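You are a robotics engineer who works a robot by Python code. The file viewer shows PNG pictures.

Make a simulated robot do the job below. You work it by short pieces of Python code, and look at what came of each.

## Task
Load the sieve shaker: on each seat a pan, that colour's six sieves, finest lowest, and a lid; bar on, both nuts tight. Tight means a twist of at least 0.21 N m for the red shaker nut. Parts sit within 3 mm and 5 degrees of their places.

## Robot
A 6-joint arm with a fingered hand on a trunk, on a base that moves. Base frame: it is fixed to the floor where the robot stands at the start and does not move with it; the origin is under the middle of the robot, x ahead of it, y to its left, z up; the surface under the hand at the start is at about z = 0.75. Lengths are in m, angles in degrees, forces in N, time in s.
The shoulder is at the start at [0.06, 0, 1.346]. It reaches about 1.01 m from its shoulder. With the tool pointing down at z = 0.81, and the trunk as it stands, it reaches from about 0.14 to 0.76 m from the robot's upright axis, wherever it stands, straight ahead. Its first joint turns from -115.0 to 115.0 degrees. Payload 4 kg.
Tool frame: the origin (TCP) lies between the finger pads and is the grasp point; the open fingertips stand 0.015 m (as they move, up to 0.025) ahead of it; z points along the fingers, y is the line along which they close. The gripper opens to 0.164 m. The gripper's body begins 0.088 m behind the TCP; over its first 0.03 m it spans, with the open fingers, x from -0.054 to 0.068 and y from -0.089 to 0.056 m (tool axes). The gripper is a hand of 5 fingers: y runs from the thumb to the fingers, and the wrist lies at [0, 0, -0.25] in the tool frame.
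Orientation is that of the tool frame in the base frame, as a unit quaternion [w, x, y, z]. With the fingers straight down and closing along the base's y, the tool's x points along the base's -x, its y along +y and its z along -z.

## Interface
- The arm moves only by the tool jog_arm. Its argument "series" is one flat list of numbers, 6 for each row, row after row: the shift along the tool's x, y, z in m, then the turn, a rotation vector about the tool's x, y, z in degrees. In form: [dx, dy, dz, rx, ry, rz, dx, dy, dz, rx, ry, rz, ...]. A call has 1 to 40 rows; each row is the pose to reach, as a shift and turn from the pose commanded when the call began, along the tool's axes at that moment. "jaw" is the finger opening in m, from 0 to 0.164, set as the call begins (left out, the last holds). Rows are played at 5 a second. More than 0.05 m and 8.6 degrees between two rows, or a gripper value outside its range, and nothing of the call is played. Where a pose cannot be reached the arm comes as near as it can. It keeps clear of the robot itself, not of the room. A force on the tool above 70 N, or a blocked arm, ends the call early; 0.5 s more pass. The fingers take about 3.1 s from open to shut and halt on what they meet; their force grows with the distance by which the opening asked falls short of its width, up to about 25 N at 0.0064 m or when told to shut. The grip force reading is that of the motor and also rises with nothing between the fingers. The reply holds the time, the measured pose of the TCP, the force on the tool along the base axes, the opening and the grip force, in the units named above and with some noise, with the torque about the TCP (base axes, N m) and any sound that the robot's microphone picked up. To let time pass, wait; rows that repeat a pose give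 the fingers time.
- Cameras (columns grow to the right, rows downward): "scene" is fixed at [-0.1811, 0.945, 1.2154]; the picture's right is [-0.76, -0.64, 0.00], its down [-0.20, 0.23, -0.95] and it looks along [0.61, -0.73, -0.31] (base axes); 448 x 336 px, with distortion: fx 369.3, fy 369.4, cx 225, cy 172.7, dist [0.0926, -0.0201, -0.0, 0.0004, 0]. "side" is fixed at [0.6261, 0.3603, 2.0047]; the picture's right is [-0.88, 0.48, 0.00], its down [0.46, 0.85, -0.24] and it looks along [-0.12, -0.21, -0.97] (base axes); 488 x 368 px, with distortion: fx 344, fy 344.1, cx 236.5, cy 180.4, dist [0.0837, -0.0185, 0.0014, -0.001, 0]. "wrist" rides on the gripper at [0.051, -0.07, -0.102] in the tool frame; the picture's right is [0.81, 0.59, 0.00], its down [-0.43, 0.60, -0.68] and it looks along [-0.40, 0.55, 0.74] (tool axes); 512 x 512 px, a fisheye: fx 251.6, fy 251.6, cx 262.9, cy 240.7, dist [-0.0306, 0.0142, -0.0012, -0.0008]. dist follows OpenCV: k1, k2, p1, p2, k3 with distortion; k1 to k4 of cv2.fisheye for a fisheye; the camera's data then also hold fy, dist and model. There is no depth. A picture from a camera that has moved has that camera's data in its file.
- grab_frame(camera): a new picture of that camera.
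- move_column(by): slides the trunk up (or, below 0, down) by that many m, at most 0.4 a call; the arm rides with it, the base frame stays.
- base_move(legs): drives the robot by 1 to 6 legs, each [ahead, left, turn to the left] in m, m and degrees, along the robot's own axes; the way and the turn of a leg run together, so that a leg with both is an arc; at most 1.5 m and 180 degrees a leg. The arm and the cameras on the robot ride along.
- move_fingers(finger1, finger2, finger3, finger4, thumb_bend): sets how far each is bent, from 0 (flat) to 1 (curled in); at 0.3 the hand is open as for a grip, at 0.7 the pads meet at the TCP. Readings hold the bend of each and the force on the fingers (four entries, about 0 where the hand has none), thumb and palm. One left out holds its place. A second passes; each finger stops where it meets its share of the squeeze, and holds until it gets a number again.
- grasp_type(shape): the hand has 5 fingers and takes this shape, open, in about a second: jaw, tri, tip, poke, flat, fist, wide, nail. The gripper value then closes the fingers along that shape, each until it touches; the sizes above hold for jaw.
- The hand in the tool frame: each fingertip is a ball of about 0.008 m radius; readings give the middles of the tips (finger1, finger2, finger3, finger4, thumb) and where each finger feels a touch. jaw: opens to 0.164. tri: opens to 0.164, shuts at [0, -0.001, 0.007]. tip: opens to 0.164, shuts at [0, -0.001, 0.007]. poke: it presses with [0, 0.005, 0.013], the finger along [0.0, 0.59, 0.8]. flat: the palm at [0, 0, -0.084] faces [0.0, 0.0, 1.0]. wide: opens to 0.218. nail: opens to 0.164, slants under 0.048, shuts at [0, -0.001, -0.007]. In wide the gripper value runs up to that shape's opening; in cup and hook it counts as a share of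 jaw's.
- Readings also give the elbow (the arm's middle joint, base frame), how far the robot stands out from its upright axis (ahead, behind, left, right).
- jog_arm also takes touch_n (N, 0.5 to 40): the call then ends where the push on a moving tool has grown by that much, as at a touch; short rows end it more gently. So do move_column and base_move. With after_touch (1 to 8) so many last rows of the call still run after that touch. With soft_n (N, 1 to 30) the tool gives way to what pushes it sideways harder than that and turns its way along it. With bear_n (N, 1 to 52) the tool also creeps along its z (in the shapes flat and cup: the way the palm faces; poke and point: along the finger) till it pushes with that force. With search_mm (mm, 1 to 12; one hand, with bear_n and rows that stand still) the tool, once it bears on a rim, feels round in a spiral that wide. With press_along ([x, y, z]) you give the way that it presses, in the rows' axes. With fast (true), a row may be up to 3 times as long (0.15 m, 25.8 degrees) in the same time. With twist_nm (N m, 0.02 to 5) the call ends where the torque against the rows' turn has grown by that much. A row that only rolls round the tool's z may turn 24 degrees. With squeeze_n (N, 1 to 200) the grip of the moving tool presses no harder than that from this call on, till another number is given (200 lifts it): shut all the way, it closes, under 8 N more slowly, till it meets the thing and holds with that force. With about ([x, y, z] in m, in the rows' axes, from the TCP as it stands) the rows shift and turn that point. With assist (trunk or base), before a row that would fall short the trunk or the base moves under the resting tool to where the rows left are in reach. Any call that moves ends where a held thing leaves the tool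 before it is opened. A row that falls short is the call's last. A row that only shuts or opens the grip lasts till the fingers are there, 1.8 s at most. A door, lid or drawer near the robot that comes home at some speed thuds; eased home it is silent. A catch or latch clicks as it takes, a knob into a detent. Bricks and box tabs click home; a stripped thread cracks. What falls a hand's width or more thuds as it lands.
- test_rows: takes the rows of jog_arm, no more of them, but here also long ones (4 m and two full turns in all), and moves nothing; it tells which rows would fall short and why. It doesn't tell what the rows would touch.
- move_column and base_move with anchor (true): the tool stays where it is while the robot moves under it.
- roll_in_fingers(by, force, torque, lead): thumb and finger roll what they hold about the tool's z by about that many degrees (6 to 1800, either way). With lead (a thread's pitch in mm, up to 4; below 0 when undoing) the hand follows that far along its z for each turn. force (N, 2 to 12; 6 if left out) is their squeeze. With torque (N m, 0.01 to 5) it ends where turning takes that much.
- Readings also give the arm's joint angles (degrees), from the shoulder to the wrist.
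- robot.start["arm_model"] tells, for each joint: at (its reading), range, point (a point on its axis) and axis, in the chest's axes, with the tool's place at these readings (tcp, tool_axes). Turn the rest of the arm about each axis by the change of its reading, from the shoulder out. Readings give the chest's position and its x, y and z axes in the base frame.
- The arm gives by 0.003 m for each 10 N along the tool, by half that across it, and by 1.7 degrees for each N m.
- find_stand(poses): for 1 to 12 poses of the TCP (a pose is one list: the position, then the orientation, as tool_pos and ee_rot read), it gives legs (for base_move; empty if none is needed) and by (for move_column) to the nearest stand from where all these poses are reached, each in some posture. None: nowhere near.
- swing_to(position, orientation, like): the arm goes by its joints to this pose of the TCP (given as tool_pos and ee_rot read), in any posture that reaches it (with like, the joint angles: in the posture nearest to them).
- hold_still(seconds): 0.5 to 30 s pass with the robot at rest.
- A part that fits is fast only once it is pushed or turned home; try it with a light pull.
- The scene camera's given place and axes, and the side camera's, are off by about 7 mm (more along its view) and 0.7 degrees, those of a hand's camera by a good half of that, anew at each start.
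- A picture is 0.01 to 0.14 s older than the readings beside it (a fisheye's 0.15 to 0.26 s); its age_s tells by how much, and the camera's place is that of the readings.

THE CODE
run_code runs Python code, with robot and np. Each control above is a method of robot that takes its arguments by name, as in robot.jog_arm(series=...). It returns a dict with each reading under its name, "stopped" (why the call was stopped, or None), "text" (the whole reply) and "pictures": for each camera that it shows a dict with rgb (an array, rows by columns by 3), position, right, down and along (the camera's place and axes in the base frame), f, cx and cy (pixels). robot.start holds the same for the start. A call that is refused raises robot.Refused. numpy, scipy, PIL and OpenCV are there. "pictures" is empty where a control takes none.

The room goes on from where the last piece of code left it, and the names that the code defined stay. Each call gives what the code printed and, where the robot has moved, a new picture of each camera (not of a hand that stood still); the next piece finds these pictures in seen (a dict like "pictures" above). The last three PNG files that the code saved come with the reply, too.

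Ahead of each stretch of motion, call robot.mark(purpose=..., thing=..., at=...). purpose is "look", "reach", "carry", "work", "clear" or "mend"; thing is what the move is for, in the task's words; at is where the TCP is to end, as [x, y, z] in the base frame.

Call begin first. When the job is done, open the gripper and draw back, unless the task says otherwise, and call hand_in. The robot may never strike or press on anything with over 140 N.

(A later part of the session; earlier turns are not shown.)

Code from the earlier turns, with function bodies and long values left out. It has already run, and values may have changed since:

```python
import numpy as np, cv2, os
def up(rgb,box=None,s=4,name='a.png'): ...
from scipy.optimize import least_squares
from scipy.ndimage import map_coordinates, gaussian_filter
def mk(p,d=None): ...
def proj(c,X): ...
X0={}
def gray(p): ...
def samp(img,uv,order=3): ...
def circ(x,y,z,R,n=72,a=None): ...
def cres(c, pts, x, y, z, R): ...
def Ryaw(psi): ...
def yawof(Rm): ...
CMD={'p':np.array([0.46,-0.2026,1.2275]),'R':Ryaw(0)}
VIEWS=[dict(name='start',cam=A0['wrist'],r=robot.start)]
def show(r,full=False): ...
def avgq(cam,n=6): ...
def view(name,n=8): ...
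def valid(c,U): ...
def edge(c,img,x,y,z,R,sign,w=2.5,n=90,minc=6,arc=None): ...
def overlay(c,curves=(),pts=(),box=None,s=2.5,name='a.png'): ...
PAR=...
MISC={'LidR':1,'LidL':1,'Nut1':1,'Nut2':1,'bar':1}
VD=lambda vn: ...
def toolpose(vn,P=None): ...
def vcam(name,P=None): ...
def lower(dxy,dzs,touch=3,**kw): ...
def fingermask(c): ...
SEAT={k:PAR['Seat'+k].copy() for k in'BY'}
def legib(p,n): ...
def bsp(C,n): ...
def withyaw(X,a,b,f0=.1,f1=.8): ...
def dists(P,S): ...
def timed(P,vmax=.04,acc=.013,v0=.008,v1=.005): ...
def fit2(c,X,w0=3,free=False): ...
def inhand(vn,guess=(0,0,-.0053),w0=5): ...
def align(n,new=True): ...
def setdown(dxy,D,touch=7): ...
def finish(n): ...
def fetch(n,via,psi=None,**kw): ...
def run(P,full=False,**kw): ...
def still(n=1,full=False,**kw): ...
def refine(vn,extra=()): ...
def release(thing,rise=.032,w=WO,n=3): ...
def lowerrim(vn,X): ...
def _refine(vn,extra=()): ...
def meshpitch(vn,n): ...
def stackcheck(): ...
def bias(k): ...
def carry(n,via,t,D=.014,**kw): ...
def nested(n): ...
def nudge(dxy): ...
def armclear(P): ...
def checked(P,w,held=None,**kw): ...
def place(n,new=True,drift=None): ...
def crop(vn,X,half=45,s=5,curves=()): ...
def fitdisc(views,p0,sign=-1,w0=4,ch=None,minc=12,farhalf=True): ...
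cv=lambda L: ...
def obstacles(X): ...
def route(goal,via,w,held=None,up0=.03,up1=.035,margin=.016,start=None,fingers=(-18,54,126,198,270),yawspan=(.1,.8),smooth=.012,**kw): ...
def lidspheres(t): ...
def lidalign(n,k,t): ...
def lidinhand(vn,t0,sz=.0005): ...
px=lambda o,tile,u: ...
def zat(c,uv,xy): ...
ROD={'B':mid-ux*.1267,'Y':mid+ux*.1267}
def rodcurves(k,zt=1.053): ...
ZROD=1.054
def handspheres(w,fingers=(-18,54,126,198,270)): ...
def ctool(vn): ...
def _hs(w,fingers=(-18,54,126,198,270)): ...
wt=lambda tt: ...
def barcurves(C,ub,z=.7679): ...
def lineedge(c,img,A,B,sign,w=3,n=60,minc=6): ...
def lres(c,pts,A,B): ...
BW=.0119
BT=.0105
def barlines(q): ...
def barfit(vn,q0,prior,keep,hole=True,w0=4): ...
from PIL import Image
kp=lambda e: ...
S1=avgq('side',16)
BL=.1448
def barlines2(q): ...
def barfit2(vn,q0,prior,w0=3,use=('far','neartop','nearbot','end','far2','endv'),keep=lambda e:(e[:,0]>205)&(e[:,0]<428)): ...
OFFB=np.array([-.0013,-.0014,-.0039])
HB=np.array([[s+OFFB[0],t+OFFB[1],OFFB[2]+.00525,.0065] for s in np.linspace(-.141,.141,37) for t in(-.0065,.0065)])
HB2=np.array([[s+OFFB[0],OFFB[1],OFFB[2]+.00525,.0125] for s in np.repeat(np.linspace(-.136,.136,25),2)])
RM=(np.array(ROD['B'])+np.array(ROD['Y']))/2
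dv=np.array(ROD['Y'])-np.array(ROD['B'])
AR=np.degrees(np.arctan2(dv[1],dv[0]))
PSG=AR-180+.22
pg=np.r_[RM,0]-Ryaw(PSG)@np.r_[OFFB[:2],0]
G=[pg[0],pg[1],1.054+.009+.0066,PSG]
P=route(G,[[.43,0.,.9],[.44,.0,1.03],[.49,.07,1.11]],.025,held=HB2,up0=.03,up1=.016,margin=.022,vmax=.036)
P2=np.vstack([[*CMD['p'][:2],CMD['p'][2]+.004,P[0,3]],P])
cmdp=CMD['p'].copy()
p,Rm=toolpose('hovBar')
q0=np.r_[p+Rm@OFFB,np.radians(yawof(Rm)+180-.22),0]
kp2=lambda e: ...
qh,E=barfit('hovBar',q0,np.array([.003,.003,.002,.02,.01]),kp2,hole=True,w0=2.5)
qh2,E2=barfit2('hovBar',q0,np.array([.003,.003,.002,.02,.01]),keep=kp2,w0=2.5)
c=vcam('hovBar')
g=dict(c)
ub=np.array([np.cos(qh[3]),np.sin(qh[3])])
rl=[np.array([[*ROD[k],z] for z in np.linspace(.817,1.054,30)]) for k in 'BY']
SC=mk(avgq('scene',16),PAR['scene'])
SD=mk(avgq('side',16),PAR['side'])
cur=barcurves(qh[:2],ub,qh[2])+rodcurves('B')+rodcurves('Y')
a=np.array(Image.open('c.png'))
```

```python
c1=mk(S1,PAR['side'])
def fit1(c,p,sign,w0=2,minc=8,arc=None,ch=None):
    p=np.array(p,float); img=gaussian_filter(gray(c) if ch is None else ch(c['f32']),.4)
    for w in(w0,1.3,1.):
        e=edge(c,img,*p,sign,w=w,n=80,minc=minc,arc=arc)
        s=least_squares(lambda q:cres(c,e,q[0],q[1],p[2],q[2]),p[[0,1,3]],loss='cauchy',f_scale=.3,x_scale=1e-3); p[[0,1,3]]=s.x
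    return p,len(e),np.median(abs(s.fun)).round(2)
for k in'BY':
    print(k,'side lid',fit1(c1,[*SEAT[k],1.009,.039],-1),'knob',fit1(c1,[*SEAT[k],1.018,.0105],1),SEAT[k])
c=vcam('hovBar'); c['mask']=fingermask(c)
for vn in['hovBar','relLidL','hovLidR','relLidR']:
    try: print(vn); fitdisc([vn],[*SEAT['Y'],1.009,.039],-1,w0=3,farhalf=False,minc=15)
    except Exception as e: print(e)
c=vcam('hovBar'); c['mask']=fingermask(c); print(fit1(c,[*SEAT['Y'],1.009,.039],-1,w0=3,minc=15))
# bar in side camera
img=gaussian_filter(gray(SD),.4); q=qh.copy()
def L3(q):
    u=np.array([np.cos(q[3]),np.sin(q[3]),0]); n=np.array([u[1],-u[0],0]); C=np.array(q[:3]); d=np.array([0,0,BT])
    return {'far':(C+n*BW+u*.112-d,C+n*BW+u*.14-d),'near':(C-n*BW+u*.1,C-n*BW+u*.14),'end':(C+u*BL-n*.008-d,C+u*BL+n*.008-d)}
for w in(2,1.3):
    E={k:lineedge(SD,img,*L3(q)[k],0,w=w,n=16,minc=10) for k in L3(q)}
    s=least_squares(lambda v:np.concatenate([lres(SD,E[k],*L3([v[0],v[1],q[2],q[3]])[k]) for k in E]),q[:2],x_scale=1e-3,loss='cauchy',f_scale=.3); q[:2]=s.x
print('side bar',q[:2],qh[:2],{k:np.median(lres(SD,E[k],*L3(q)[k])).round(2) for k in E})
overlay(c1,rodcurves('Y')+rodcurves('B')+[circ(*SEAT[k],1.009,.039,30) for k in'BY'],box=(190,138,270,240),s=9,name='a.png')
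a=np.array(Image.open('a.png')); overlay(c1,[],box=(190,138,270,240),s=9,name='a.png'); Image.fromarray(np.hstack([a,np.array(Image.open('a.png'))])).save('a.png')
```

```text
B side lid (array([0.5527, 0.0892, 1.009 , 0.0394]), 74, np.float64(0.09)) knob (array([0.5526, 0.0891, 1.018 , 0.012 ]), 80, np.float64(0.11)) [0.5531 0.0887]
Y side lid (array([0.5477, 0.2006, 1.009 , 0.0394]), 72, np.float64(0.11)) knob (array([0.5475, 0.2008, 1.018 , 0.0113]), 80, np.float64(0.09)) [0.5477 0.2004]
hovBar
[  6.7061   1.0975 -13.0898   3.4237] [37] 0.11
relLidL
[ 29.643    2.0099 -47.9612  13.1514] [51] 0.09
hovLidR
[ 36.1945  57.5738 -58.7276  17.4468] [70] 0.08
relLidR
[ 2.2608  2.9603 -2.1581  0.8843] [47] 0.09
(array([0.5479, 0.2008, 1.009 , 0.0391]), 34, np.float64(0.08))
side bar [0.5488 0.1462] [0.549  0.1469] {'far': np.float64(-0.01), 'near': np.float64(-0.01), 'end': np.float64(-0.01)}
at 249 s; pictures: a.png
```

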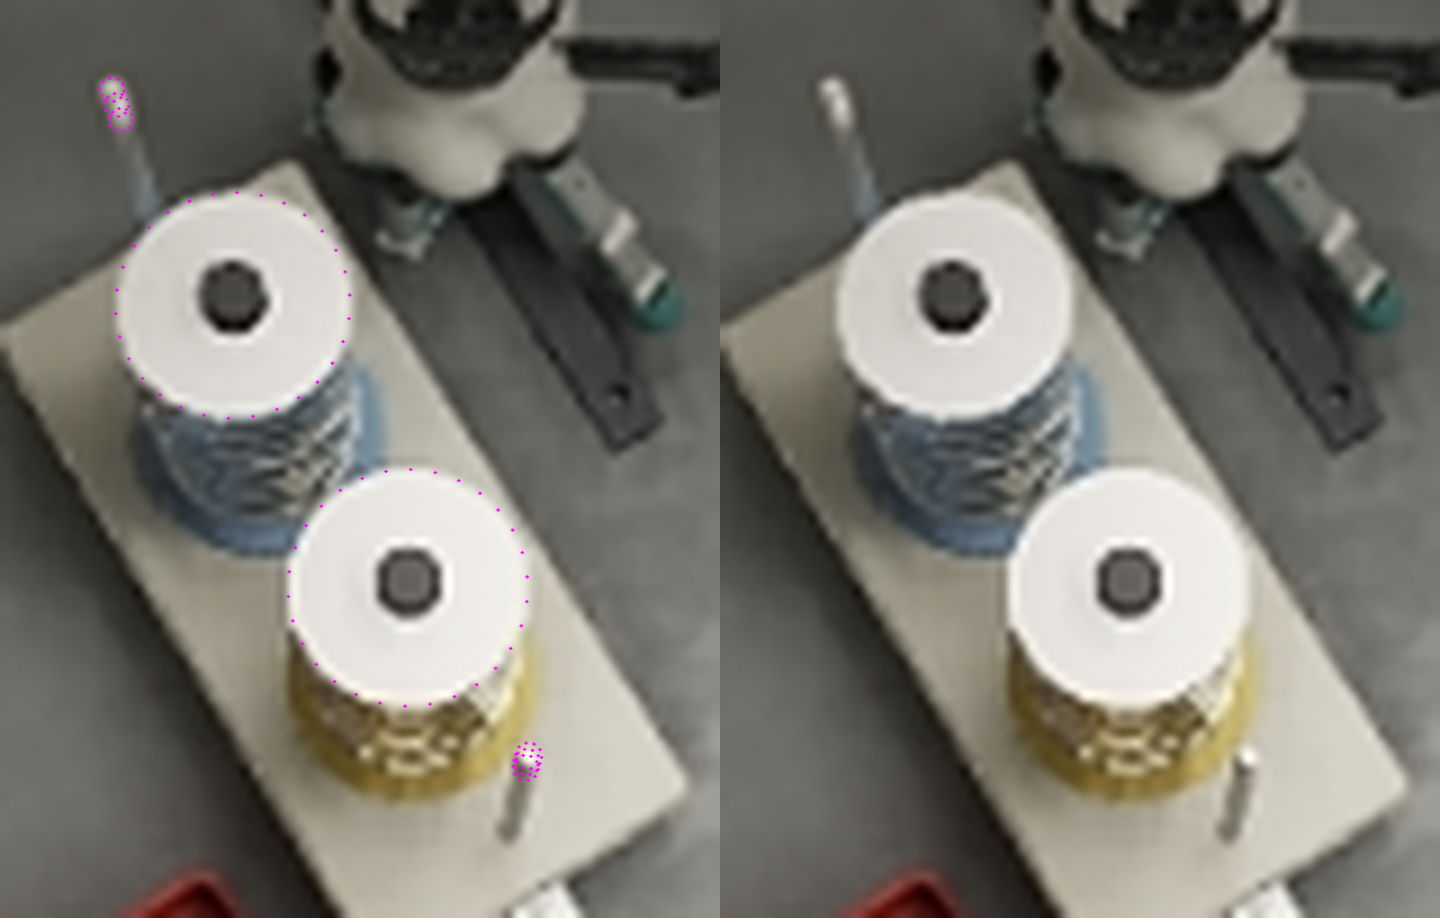

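```python
def measbar(name,n=10):
    view(name,n); cmdp=CMD['p'].copy(); refine(name); p,Rm=toolpose(name)
    q0=np.r_[p+Rm@np.array([-.0008,-.002,-.0037]),np.radians(yawof(Rm)+180-.1),0]
    q,E=barfit(name,q0,np.array([.003,.003,.002,.02,.01]),kp2,hole=True,w0=2.5)
    SD=mk(avgq('side',12),PAR['side']); img=gaussian_filter(gray(SD),.4); qs=q.copy()
    for w in(2,1.3):
        Es={k:lineedge(SD,img,*L3(qs)[k],0,w=w,n=16,minc=10) for k in L3(qs)}
        s=least_squares(lambda v:np.concatenate([lres(SD,Es[k],*L3([v[0],v[1],qs[2],qs[3]])[k]) for k in Es if len(Es[k])]),qs[:2],x_scale=1e-3,loss='cauchy',f_scale=.3); qs[:2]=s.x
    for qq in(q,qs):
        u=np.array([np.cos(qq[3]),np.sin(qq[3])]); print('holes-rods Y',((qq[:2]+u*.1268-ROD['Y'])*1e3).round(1),'B',((qq[:2]-u*.1268-ROD['B'])*1e3).round(1))
    SC=mk(avgq('scene',12),PAR['scene']); overlay(SC,[],box=(160,90,250,140),s=11,name='b.png')
    return q,qs
x,y,z=CMD['p']; psi=yawof(CMD['R']); print(x,y,z,psi)
d=np.array([.0016,-.0014])
r=run(np.array([[x+d[0]*.8,y+d[1]*.8,z-.0035,psi-.1],[x+d[0],y+d[1],z-.0062,psi-.15]]))
q1,qs1=measbar('hovBar2')
```

```text
0.5509847242148934 0.14740998824930654 1.0695954894137878 -86.82999999999998
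t 249.4 stop None p [0.5513, 0.1457, 1.0631] yaw -86.92 tilt [-0.    0.16] F [-0.4, -1.0, -1.8] M [-0.02, 0.01, 0.06] w 0.0246 g 15.6
   off aim mm [-1.3 -0.3 -0.3]
   view hovBar2 [] [('B', 37), ('Y', 38)] [-0.  -1.2  0.4] [-0.05  0.    0.01]
bar [0.55   0.1445 1.0673] [92.98  0.06] sd [0.2 0.4 0.3] [0.2  0.27] in tool [-0.3 -2.1 -3.5] yaw rel -0.17 {'far': 45, 'neartop': 32, 'nearbot': 30} 30
holes-rods Y [-0.6 -0.4] B [-0.4 -0.6]
holes-rods Y [-0.5 -0.9] B [-0.3 -1.1]
at 249 s; pictures: scene, wrist, side, b.png
```

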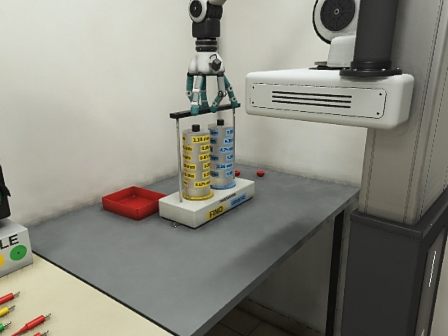

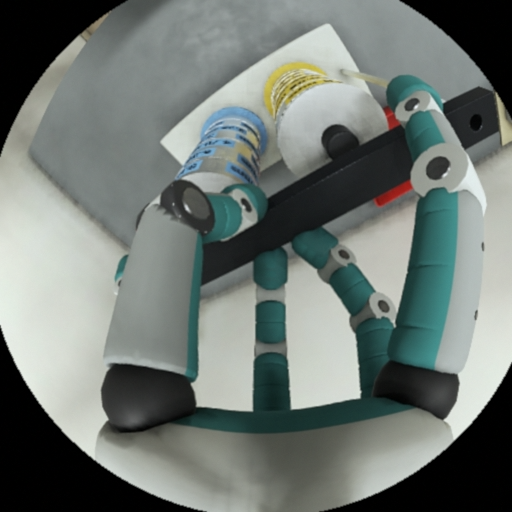

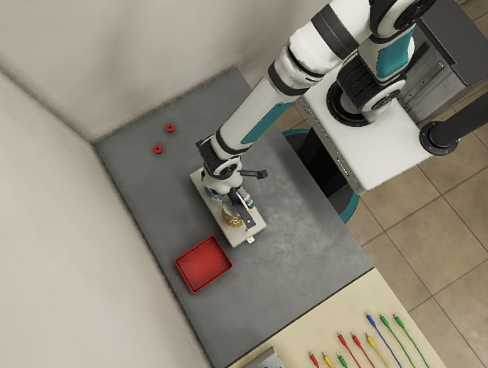

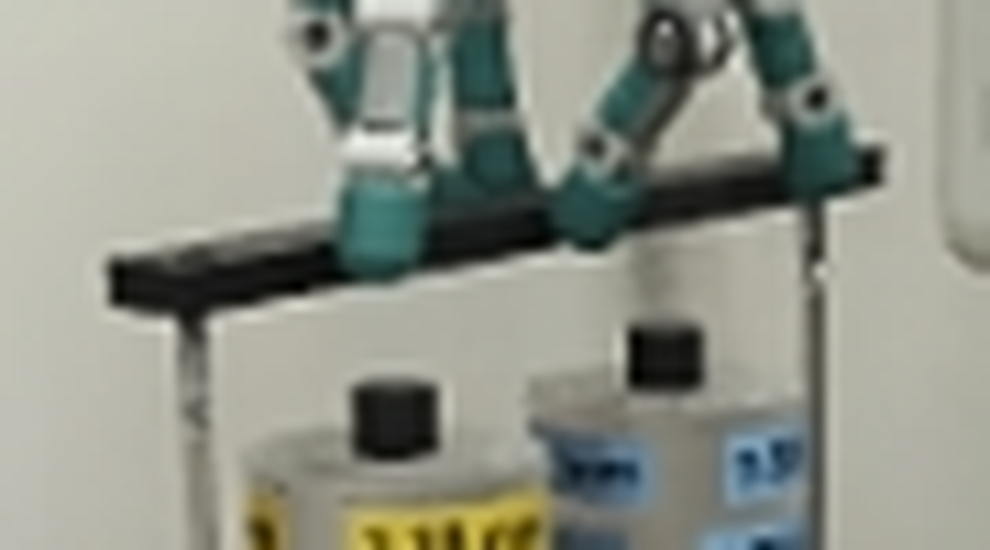

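```python
psi=yawof(CMD['R'])
r=lower((.0005,.0006),[.0015,.003,.0045,.006,.008],touch=3); CMD['R']=Ryaw(psi)
q2,qs2=measbar('hovBar3')
```

```text
t 250.7 stop None p [0.5538, 0.1467, 1.0552] yaw -86.92 tilt [0. 0.] F [0.5, -0.2, -2.6] M [0.03, -0.01, 0.0] w 0.0246 g 15.8
   off aim mm [ 1.2  1.2 -0.5]
   went [ 1.7  1.8 -8.5]
   view hovBar3 [] [('B', 36), ('Y', 38)] [ 0.1 -0.7  0.5] [-0.04 -0.    0.02]
bar [0.5506 0.1449 1.0597] [92.92  0.21] sd [0.2 0.4 0.3] [0.2  0.27] in tool [-0.6 -2.5 -3.6] yaw rel -0.25 {'far': 44, 'neartop': 30, 'nearbot': 30} 21
holes-rods Y [0.2 0.1] B [ 0.1 -0.1]
holes-rods Y [ 0.  -0.5] B [-0.1 -0.7]
at 251 s; pictures: scene, wrist, side, b.png
```

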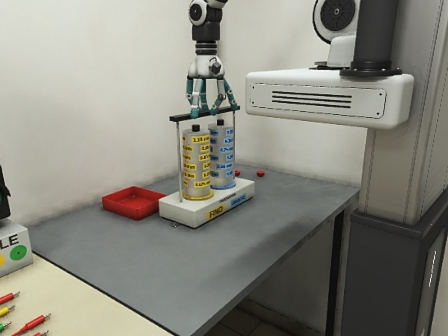

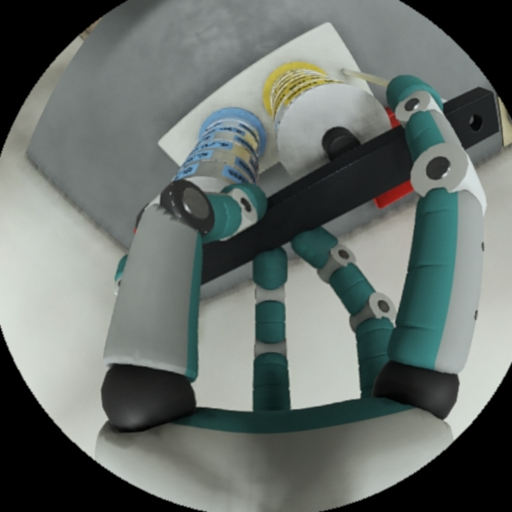

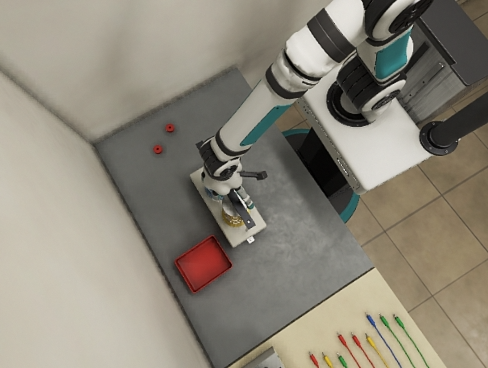

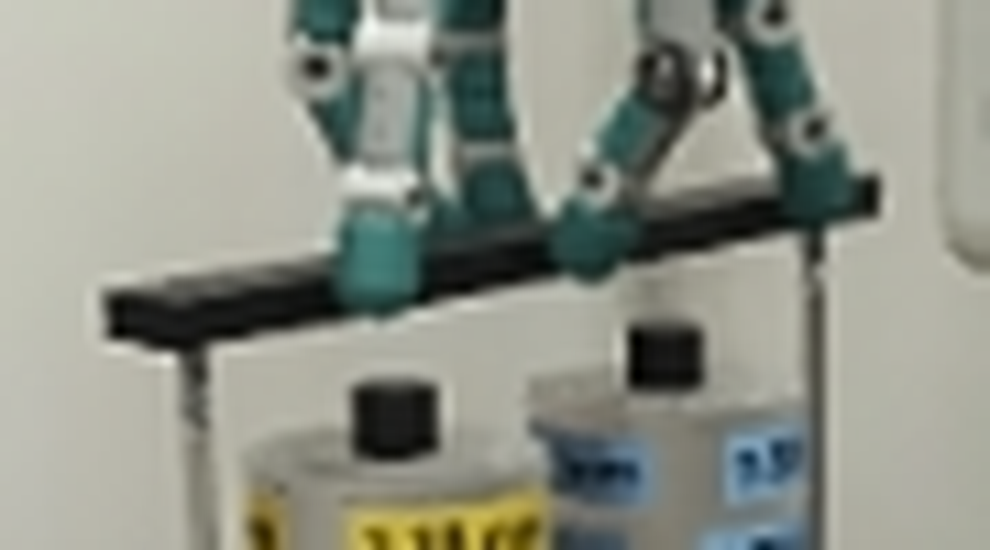

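```python
D=1.0597-BT-1.0255; print(D)
psi=yawof(CMD['R'])
r=lower((0,0),[.004,.009,.014,.018,.0205,.0223,.024,.0255,.027,.0285,.03],touch=6); CMD['R']=Ryaw(psi)
print(r['text'][-400:])
q3,qs3=measbar('setBar')
```

```text
0.023700000000000054
t 252.8 stop stopped in row 8: the force on the tool changed by as much as was asked; the commanded pose now lies on the row's line, as far along as the tool got p [0.5539, 0.1455, 1.0344] yaw -86.92 tilt [0. 0.] F [0.0, 1.0, -0.3] M [-0.03, 0.04, -0.01] w 0.0247 g 16.3
   off aim mm [ 0.9 -0.2  8.3]
   went [  0.9  -0.2 -21.7]
.0]
trunk travel left (down, up): [-0.807, 0.183]
robot x, y, heading: [0.1011, 0.1382, 0.0]
stands out: [0.511, 0.342, 0.308, 0.308]
chest position: [0.102, 0.1405, 1.2779]
chest axes: [[1.0, 0.0, -0.0011], [0.0, 1.0, -0.0008], [0.0011, 0.0008, 1.0]]
stopped in row 8: the force on the tool changed by as much as was asked; the commanded pose now lies on the row's line, as far along as the tool got
   view setBar [] [('B', 36), ('Y', 38)] [-0.1 -0.5  0.4] [-0.03  0.01  0.02]
bar [0.5511 0.1448 1.038 ] [92.86  0.09] sd [0.3 0.4 0.4] [0.21 0.29] in tool [-0.7 -2.2 -3.3] yaw rel -0.31 {'far': 42, 'neartop': 33, 'nearbot': 28} 7
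holes-rods Y [ 0.8 -0.1] B [ 0.4 -0.3]
holes-rods Y [ 0.7 -0.3] B [ 0.3 -0.5]
at 253 s; pictures: scene, wrist, side, b.png
```

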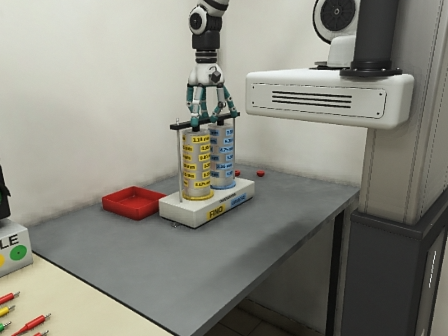

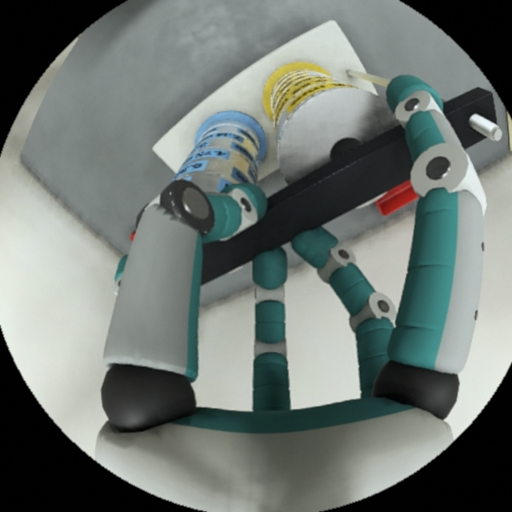

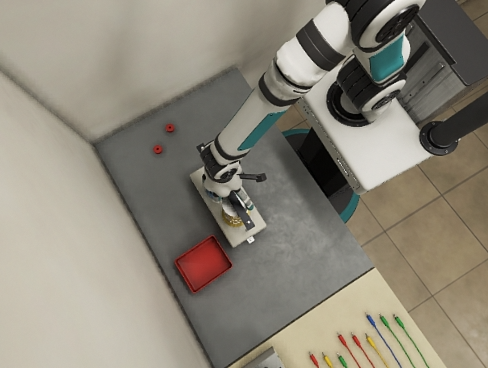

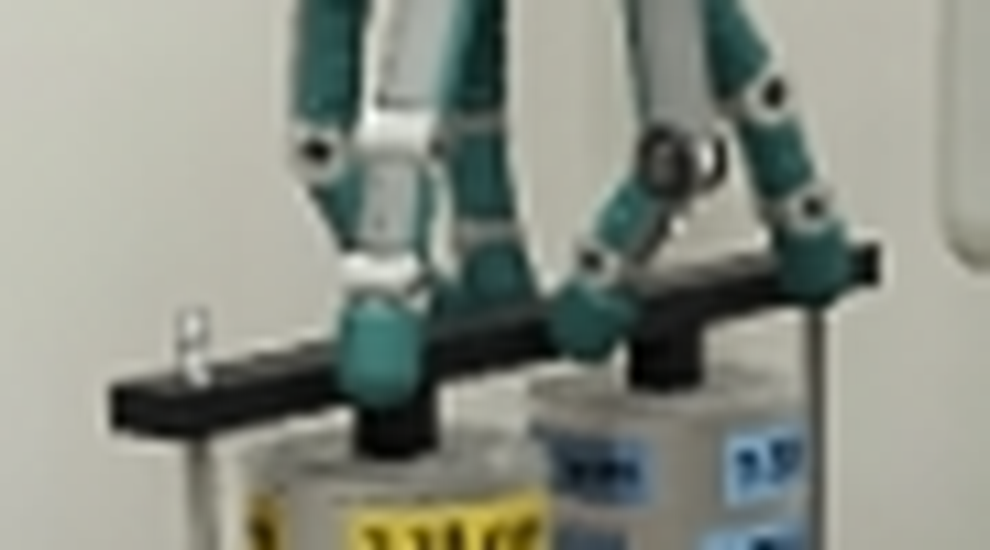

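```python
print(X0['Nut1'],X0['Nut2'])
def redness(F): return F[...,0]-(F[...,1]+F[...,2])/2
cand={}
for n in('Nut1','Nut2'):
    L=[]
    for v in VIEWS:
        c=vcam(v['name']); X=np.r_[X0[n][:2],.766]; u=proj(c,X)
        if valid(c,u).all() and (X-c['C'])@c['R'][:,2]>0:
            U=proj(c,circ(*X,.011,12)); 
            if not valid(c,U).all(): continue
            rr=samp(redness(c['f32']),U,1)
            if (rr>25).mean()>.7: L.append((round(float(np.linalg.norm(X-c['C'])),3),v['name']))
    cand[n]=sorted(L); print(n,cand[n])
ims=[]
for n in('Nut1','Nut2'):
    for d,vn in cand[n][:8]:
        ims.append(crop(vn,np.r_[X0[n][:2],.766],half=26,s=6,curves=[circ(*X0[n][:2],.773,.017,16)]))
while len(ims)%4: ims.append(ims[0]*0)
Image.fromarray(np.vstack([np.hstack(ims[i:i+4]) for i in range(0,len(ims),4)])).save('a.png')
```

```text
[ 0.6079 -0.2148  0.7733] [ 0.6859 -0.1589  0.7733]
Nut1 [(0.286, 'gripB_a'), (0.382, 'setB_d'), (0.384, 'atBar2'), (0.384, 'gripBar'), (0.384, 'gripBar2'), (0.386, 'atBar'), (0.391, 'hovB_d'), (0.395, 'overBar'), (0.395, 'setB_e'), (0.4, 'relB_d'), (0.405, 'hovB_e'), (0.412, 'setB_f'), (0.415, 'relB_e'), (0.421, 'hovB_f'), (0.429, 'setB_c'), (0.432, 'relB_f'), (0.438, 'hovB_c'), (0.438, 'passFront'), (0.445, 'setB_a'), (0.45, 'relB_c'), (0.457, 'hovB_a'), (0.465, 'setB_b'), (0.467, 'relB_a'), (0.478, 'hovB_b'), (0.479, 'hoverSeatY'), (0.481, 'setLidR'), (0.487, 'relB_b'), (0.487, 'relPanY'), (0.49, 'hovY_b'), (0.494, 'hovLidR'), (0.495, 'setY_e'), (0.497, 'relY_b'), (0.503, 'hovY_e'), (0.504, 'relLidR'), (0.504, 'triopen'), (0.508, 'setY_d'), (0.511, 'relY_e'), (0.517, 'hovY_d'), (0.523, 'setY_c'), (0.525, 'relY_d'), (0.531, 'gripB_c'), (0.532, 'hovY_c'), (0.538, 'setY_f'), (0.54, 'relY_c'), (0.545, 'hovY_f'), (0.552, 'setY_a'), (0.556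, 'relY_f'), (0.564, 'hovY_a'), (0.566, 'setLidL'), (0.57, 'relY_a'), (0.576, 'afterbase'), (0.577, 'hovLidL'), (0.584, 'relLidL'), (0.599, 'start'), (0.622, 'gripB_d')]
Nut2 [(0.136, 'gripB_b'), (0.171, 'gripLidR'), (0.35, 'setPanB'), (0.36, 'hoverSeatB'), (0.368, 'relPanB'), (0.38, 'setB_d'), (0.389, 'hovB_d'), (0.452, 'passFront'), (0.461, 'setPanY'), (0.465, 'hoverSeatY'), (0.473, 'relPanY'), (0.475, 'hovY_b'), (0.48, 'setLidR'), (0.482, 'relY_b'), (0.489, 'hovY_e'), (0.493, 'hovLidR'), (0.494, 'setY_d'), (0.497, 'relY_e'), (0.498, 'gripY_b'), (0.503, 'relLidR'), (0.504, 'hovY_d'), (0.557, 'gripB_c'), (0.589, 'afterbase'), (0.637, 'start'), (0.703, 'overY_f')]
at 253 s; pictures: t.png, a.png
```

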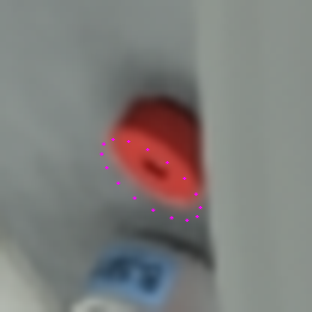

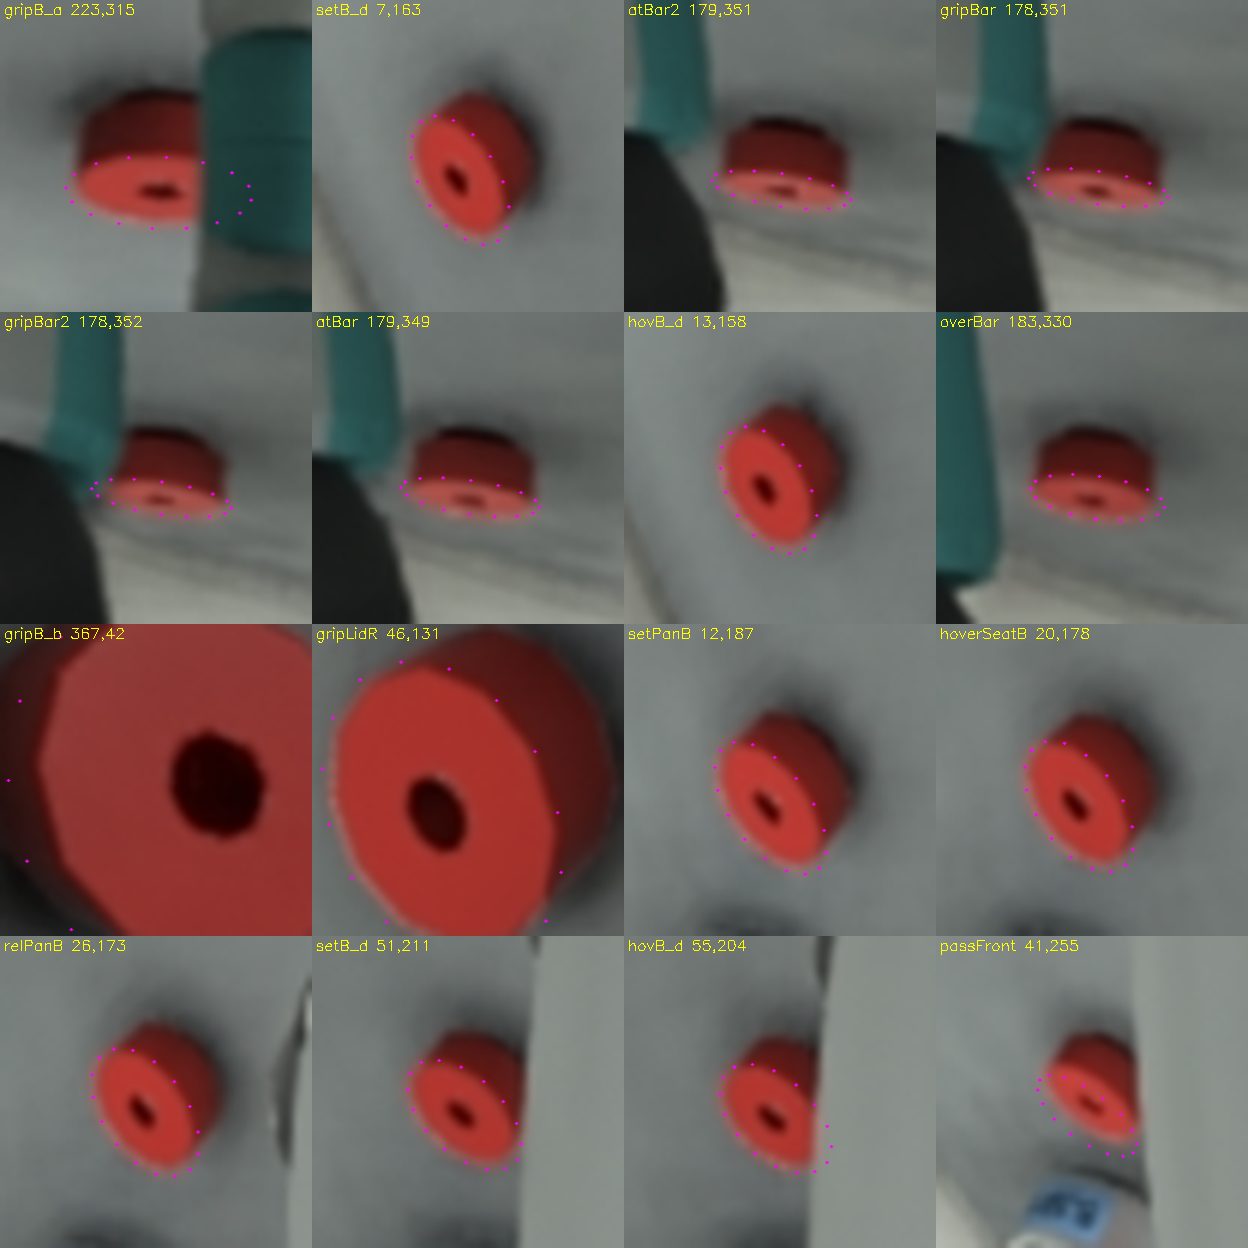

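```python
def holec(c,X,rad=.008):
    u=proj(c,X)[0]; F=c['f32'][...,0]; U=proj(c,circ(*X,rad,24)); m=np.zeros(F.shape,np.uint8); cv2.fillPoly(m,[np.round(U*8).astype(np.int32)],1,shift=3)
    ring=samp(F,proj(c,circ(*X,rad*1.15,24)),1); bg=np.median(ring); w=np.clip(bg-F-bg*.06,0,None)*m; yy,xx=np.mgrid[:F.shape[0],:F.shape[1]]
    return np.array([(w*xx).sum(),(w*yy).sum()])/w.sum()
NUT={}
for n in('Nut1','Nut2'):
    X=X0[n].copy(); names=[vn for d,vn in cand[n] if vn not in('passFront',) and d<.5]
    for it in range(3):
        obs=[(vcam(vn),holec(vcam(vn),X)) for vn in names]; obs.append((c1,holec(c1,X,.009)))
        obs=[o for o in obs if np.isfinite(o[1]).all()]
        s=least_squares(lambda X:np.concatenate([proj(c,X)[0]-u for c,u in obs]),X,loss='cauchy',f_scale=.5,x_scale=1e-3); X=s.x
    print(n,X,len(obs),np.median(abs(s.fun)).round(2),s.fun[:4].round(1),s.fun[-2:].round(1)); NUT[n]=X
ims=[]
for vn in('gripB_b','gripLidR'):
    X=NUT['Nut2']; g=dict(vcam(vn)); g['rgb']=(255*(g['f32']/255)**.7).clip(0,255).astype(np.uint8)
    ims.append(crop(g,X-[0,0,.006],half=52,s=7,curves=[circ(*X,.016,24),circ(*X[:2],.757,.016,24),circ(*X,.004,12)]))
Image.fromarray(np.hstack(ims)).save('a.png')
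```

```text
Nut1 [ 0.6072 -0.2144  0.774 ] 32 0.19 [-2.4  0.6 -0.1  0.2] [-0.1  0. ]
Nut2 [ 0.6847 -0.1586  0.7739] 19 0.09 [-0.   0.1 -1.2 -0.4] [0.1 0. ]
at 253 s; pictures: t.png, a.png
```

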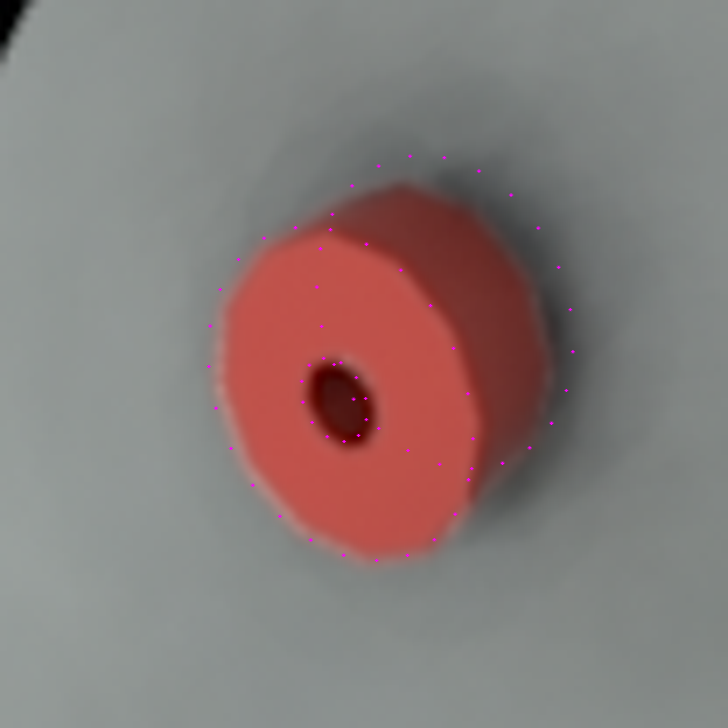

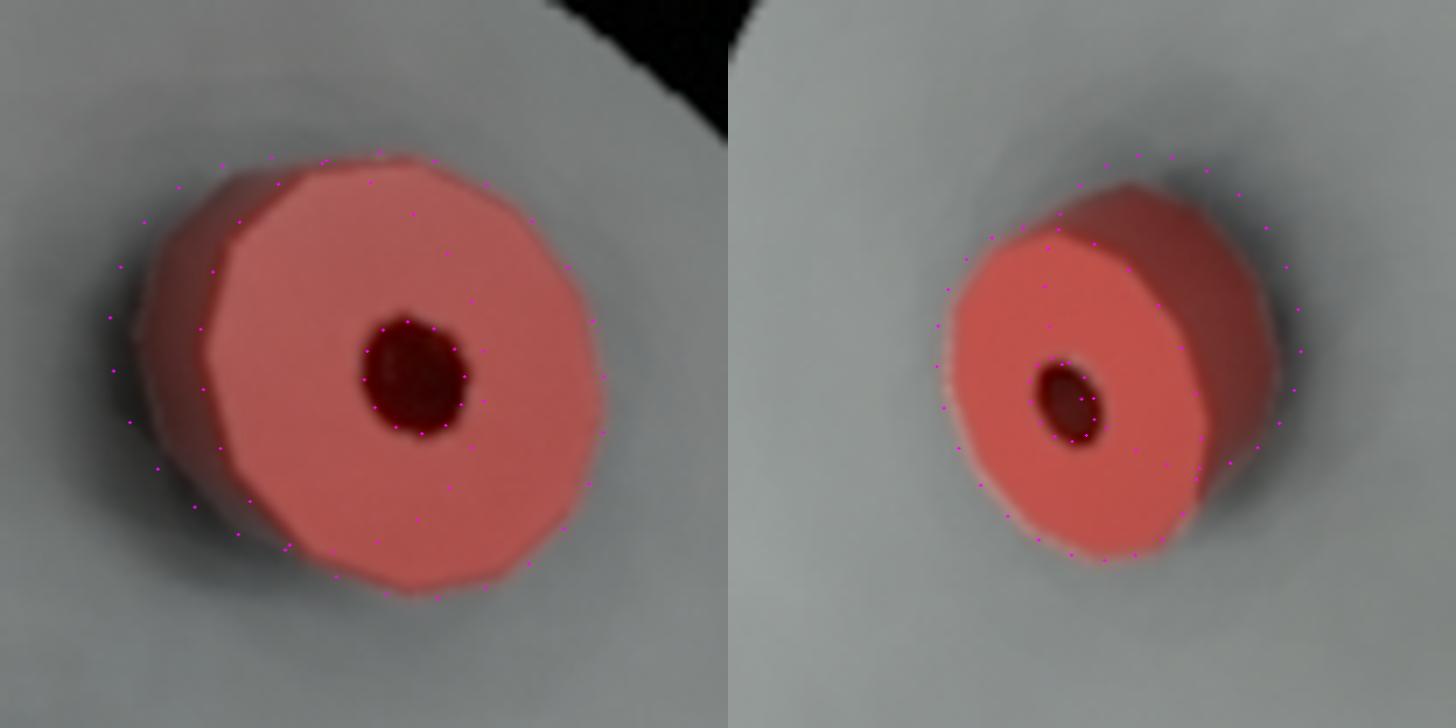

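```python
ims=[]
for vn,n,half,s in(('gripB_a','Nut1',20,12),('atBar2','Nut1',20,12),('gripLidR','Nut2',40,6)):
    X=NUT[n]; g=dict(vcam(vn)); g['rgb']=(255*(g['f32']/170).clip(0,1)**.5).clip(0,255).astype(np.uint8)
    ims.append(np.vstack([crop(g,X-[0,0,.008],half=half,s=s),crop(g,X-[0,0,.008],half=half,s=s,curves=[circ(*X,.0157,24),circ(*X[:2],.757,.0157,24),circ(*X[:2],.7605,.0157,24)])]))
Image.fromarray(np.hstack(ims)).save('a.png')
import os
os.path.exists('/tmp/t.png') and os.remove('/tmp/t.png')
```

```text
at 253 s; pictures: a.png
```

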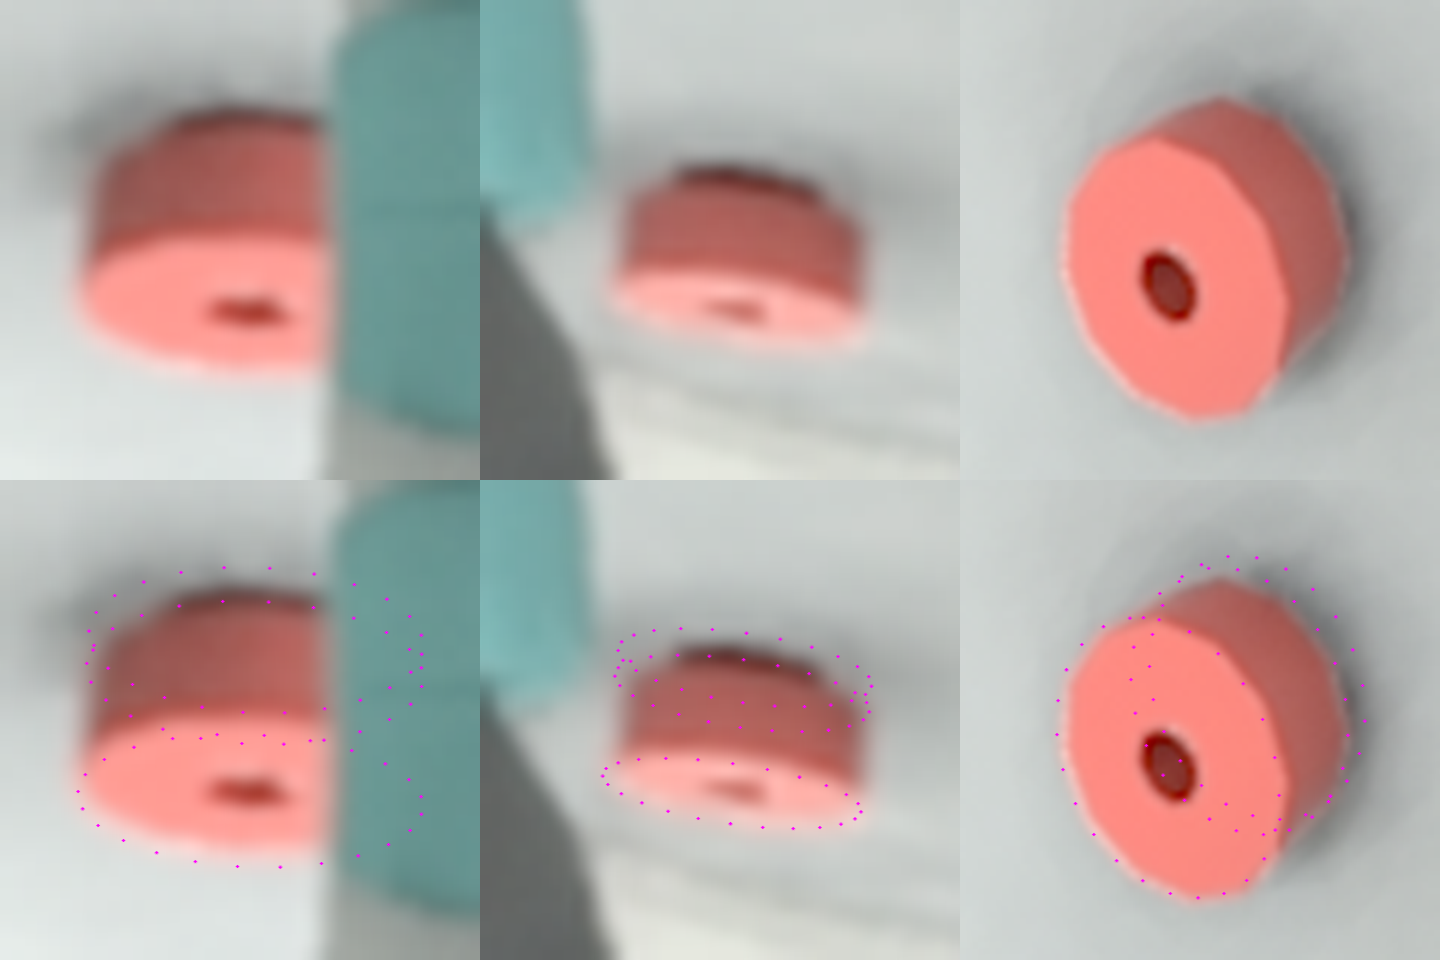

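```python
x,y,z=CMD['p']; psi=yawof(CMD['R'])
robot.mark(purpose='clear',thing='bar',at=[float(x),float(y),float(z+.036)])
r=robot.grasp_type(shape='jaw'); show(r,True); SHAPE='jaw'
r=run(np.array([[x,y,z+.036*f,psi] for f in(.2,.6,.92,1.)]))
view('relBar',10); refine('relBar')
q4,E=barfit('relBar',np.array([.5507,.1449,1.038,np.radians(92.9),0]),np.array([.003,.001,.002,.02,.01]),lambda e:np.ones(len(e),bool),hole=False,w0=2.5)
up(VD('relBar')['cam']['rgb'],s=2,name='a.png')
SC=mk(avgq('scene',12),PAR['scene']); overlay(SC,[],box=(160,100,250,150),s=11,name='b.png')
```

```text
t 253.7 stop None p [0.5538, 0.1457, 1.0343] yaw -86.92 tilt [0. 0.] F [-0.3, -0.7, 1.0] M [-0.02, -0.01, 0.02] w 0.1561 g 0.0
clock: 253.7
tool_pos: [0.5538, 0.1457, 1.0343]
ee_rot: [0.0, 0.688, 0.726, 0.0]
contact_force: [-0.3, -0.7, 1.0]
moment: [-0.02, -0.01, 0.02]
width: 0.1561
finger_force: 0.0
shape: jaw
bend: [0.3, 0.31, 0.32, 0.3, 0.32]
finger forces: [0.0, 0.0, 0.0, 0.0, 0.1, 0.0]
fingertips: [[0.0856, -0.0285, 0.0067], [0.0509, 0.0703, 0.0084], [-0.0506, 0.0696, 0.0078], [-0.086, -0.0278, 0.0063], [-0.0005, -0.0871, 0.0076]]
joint angles: [-0.8, 17.0, 0.0, 130.4, 0.3, 32.6, -2.6]
elbow: [0.299, 0.1405, 1.6064]
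trunk travel left (down, up): [-0.807, 0.183]
robot x, y, heading: [0.1011, 0.1382, 0.0]
stands out: [0.537, 0.342, 0.308, 0.308]
chest position: [0.102, 0.1406, 1.2779]
chest axes: [[1.0, 0.0, -0.0011], [0.0, 1.0, -0.0009], [0.0011, 0.0009, 1.0]]
t 254.9 stop None p [0.5518, 0.1451, 1.0714] yaw -86.92 tilt [0. 0.] F [0.0, 0.4, 0.6] M [-0.01, -0.04, 0.0] w 0.1633 g 0.0
   off aim mm [-1.5 -0.5  0.7]
   view relBar [] [('B', 38), ('Y', 38)] [0.4 0.2 0.1] [ 0.01 -0.02  0.01]
bar [0.5511 0.1449 1.0406] [92.89  0.03] sd [0.1 1.  0.3] [0.12 0.23] in tool [-0.8 -1.7 30.3] yaw rel -0.26 {'far': 93, 'neartop': 42, 'nearbot': 75} 0
at 255 s; pictures: scene, wrist, side, a.png, b.png
```

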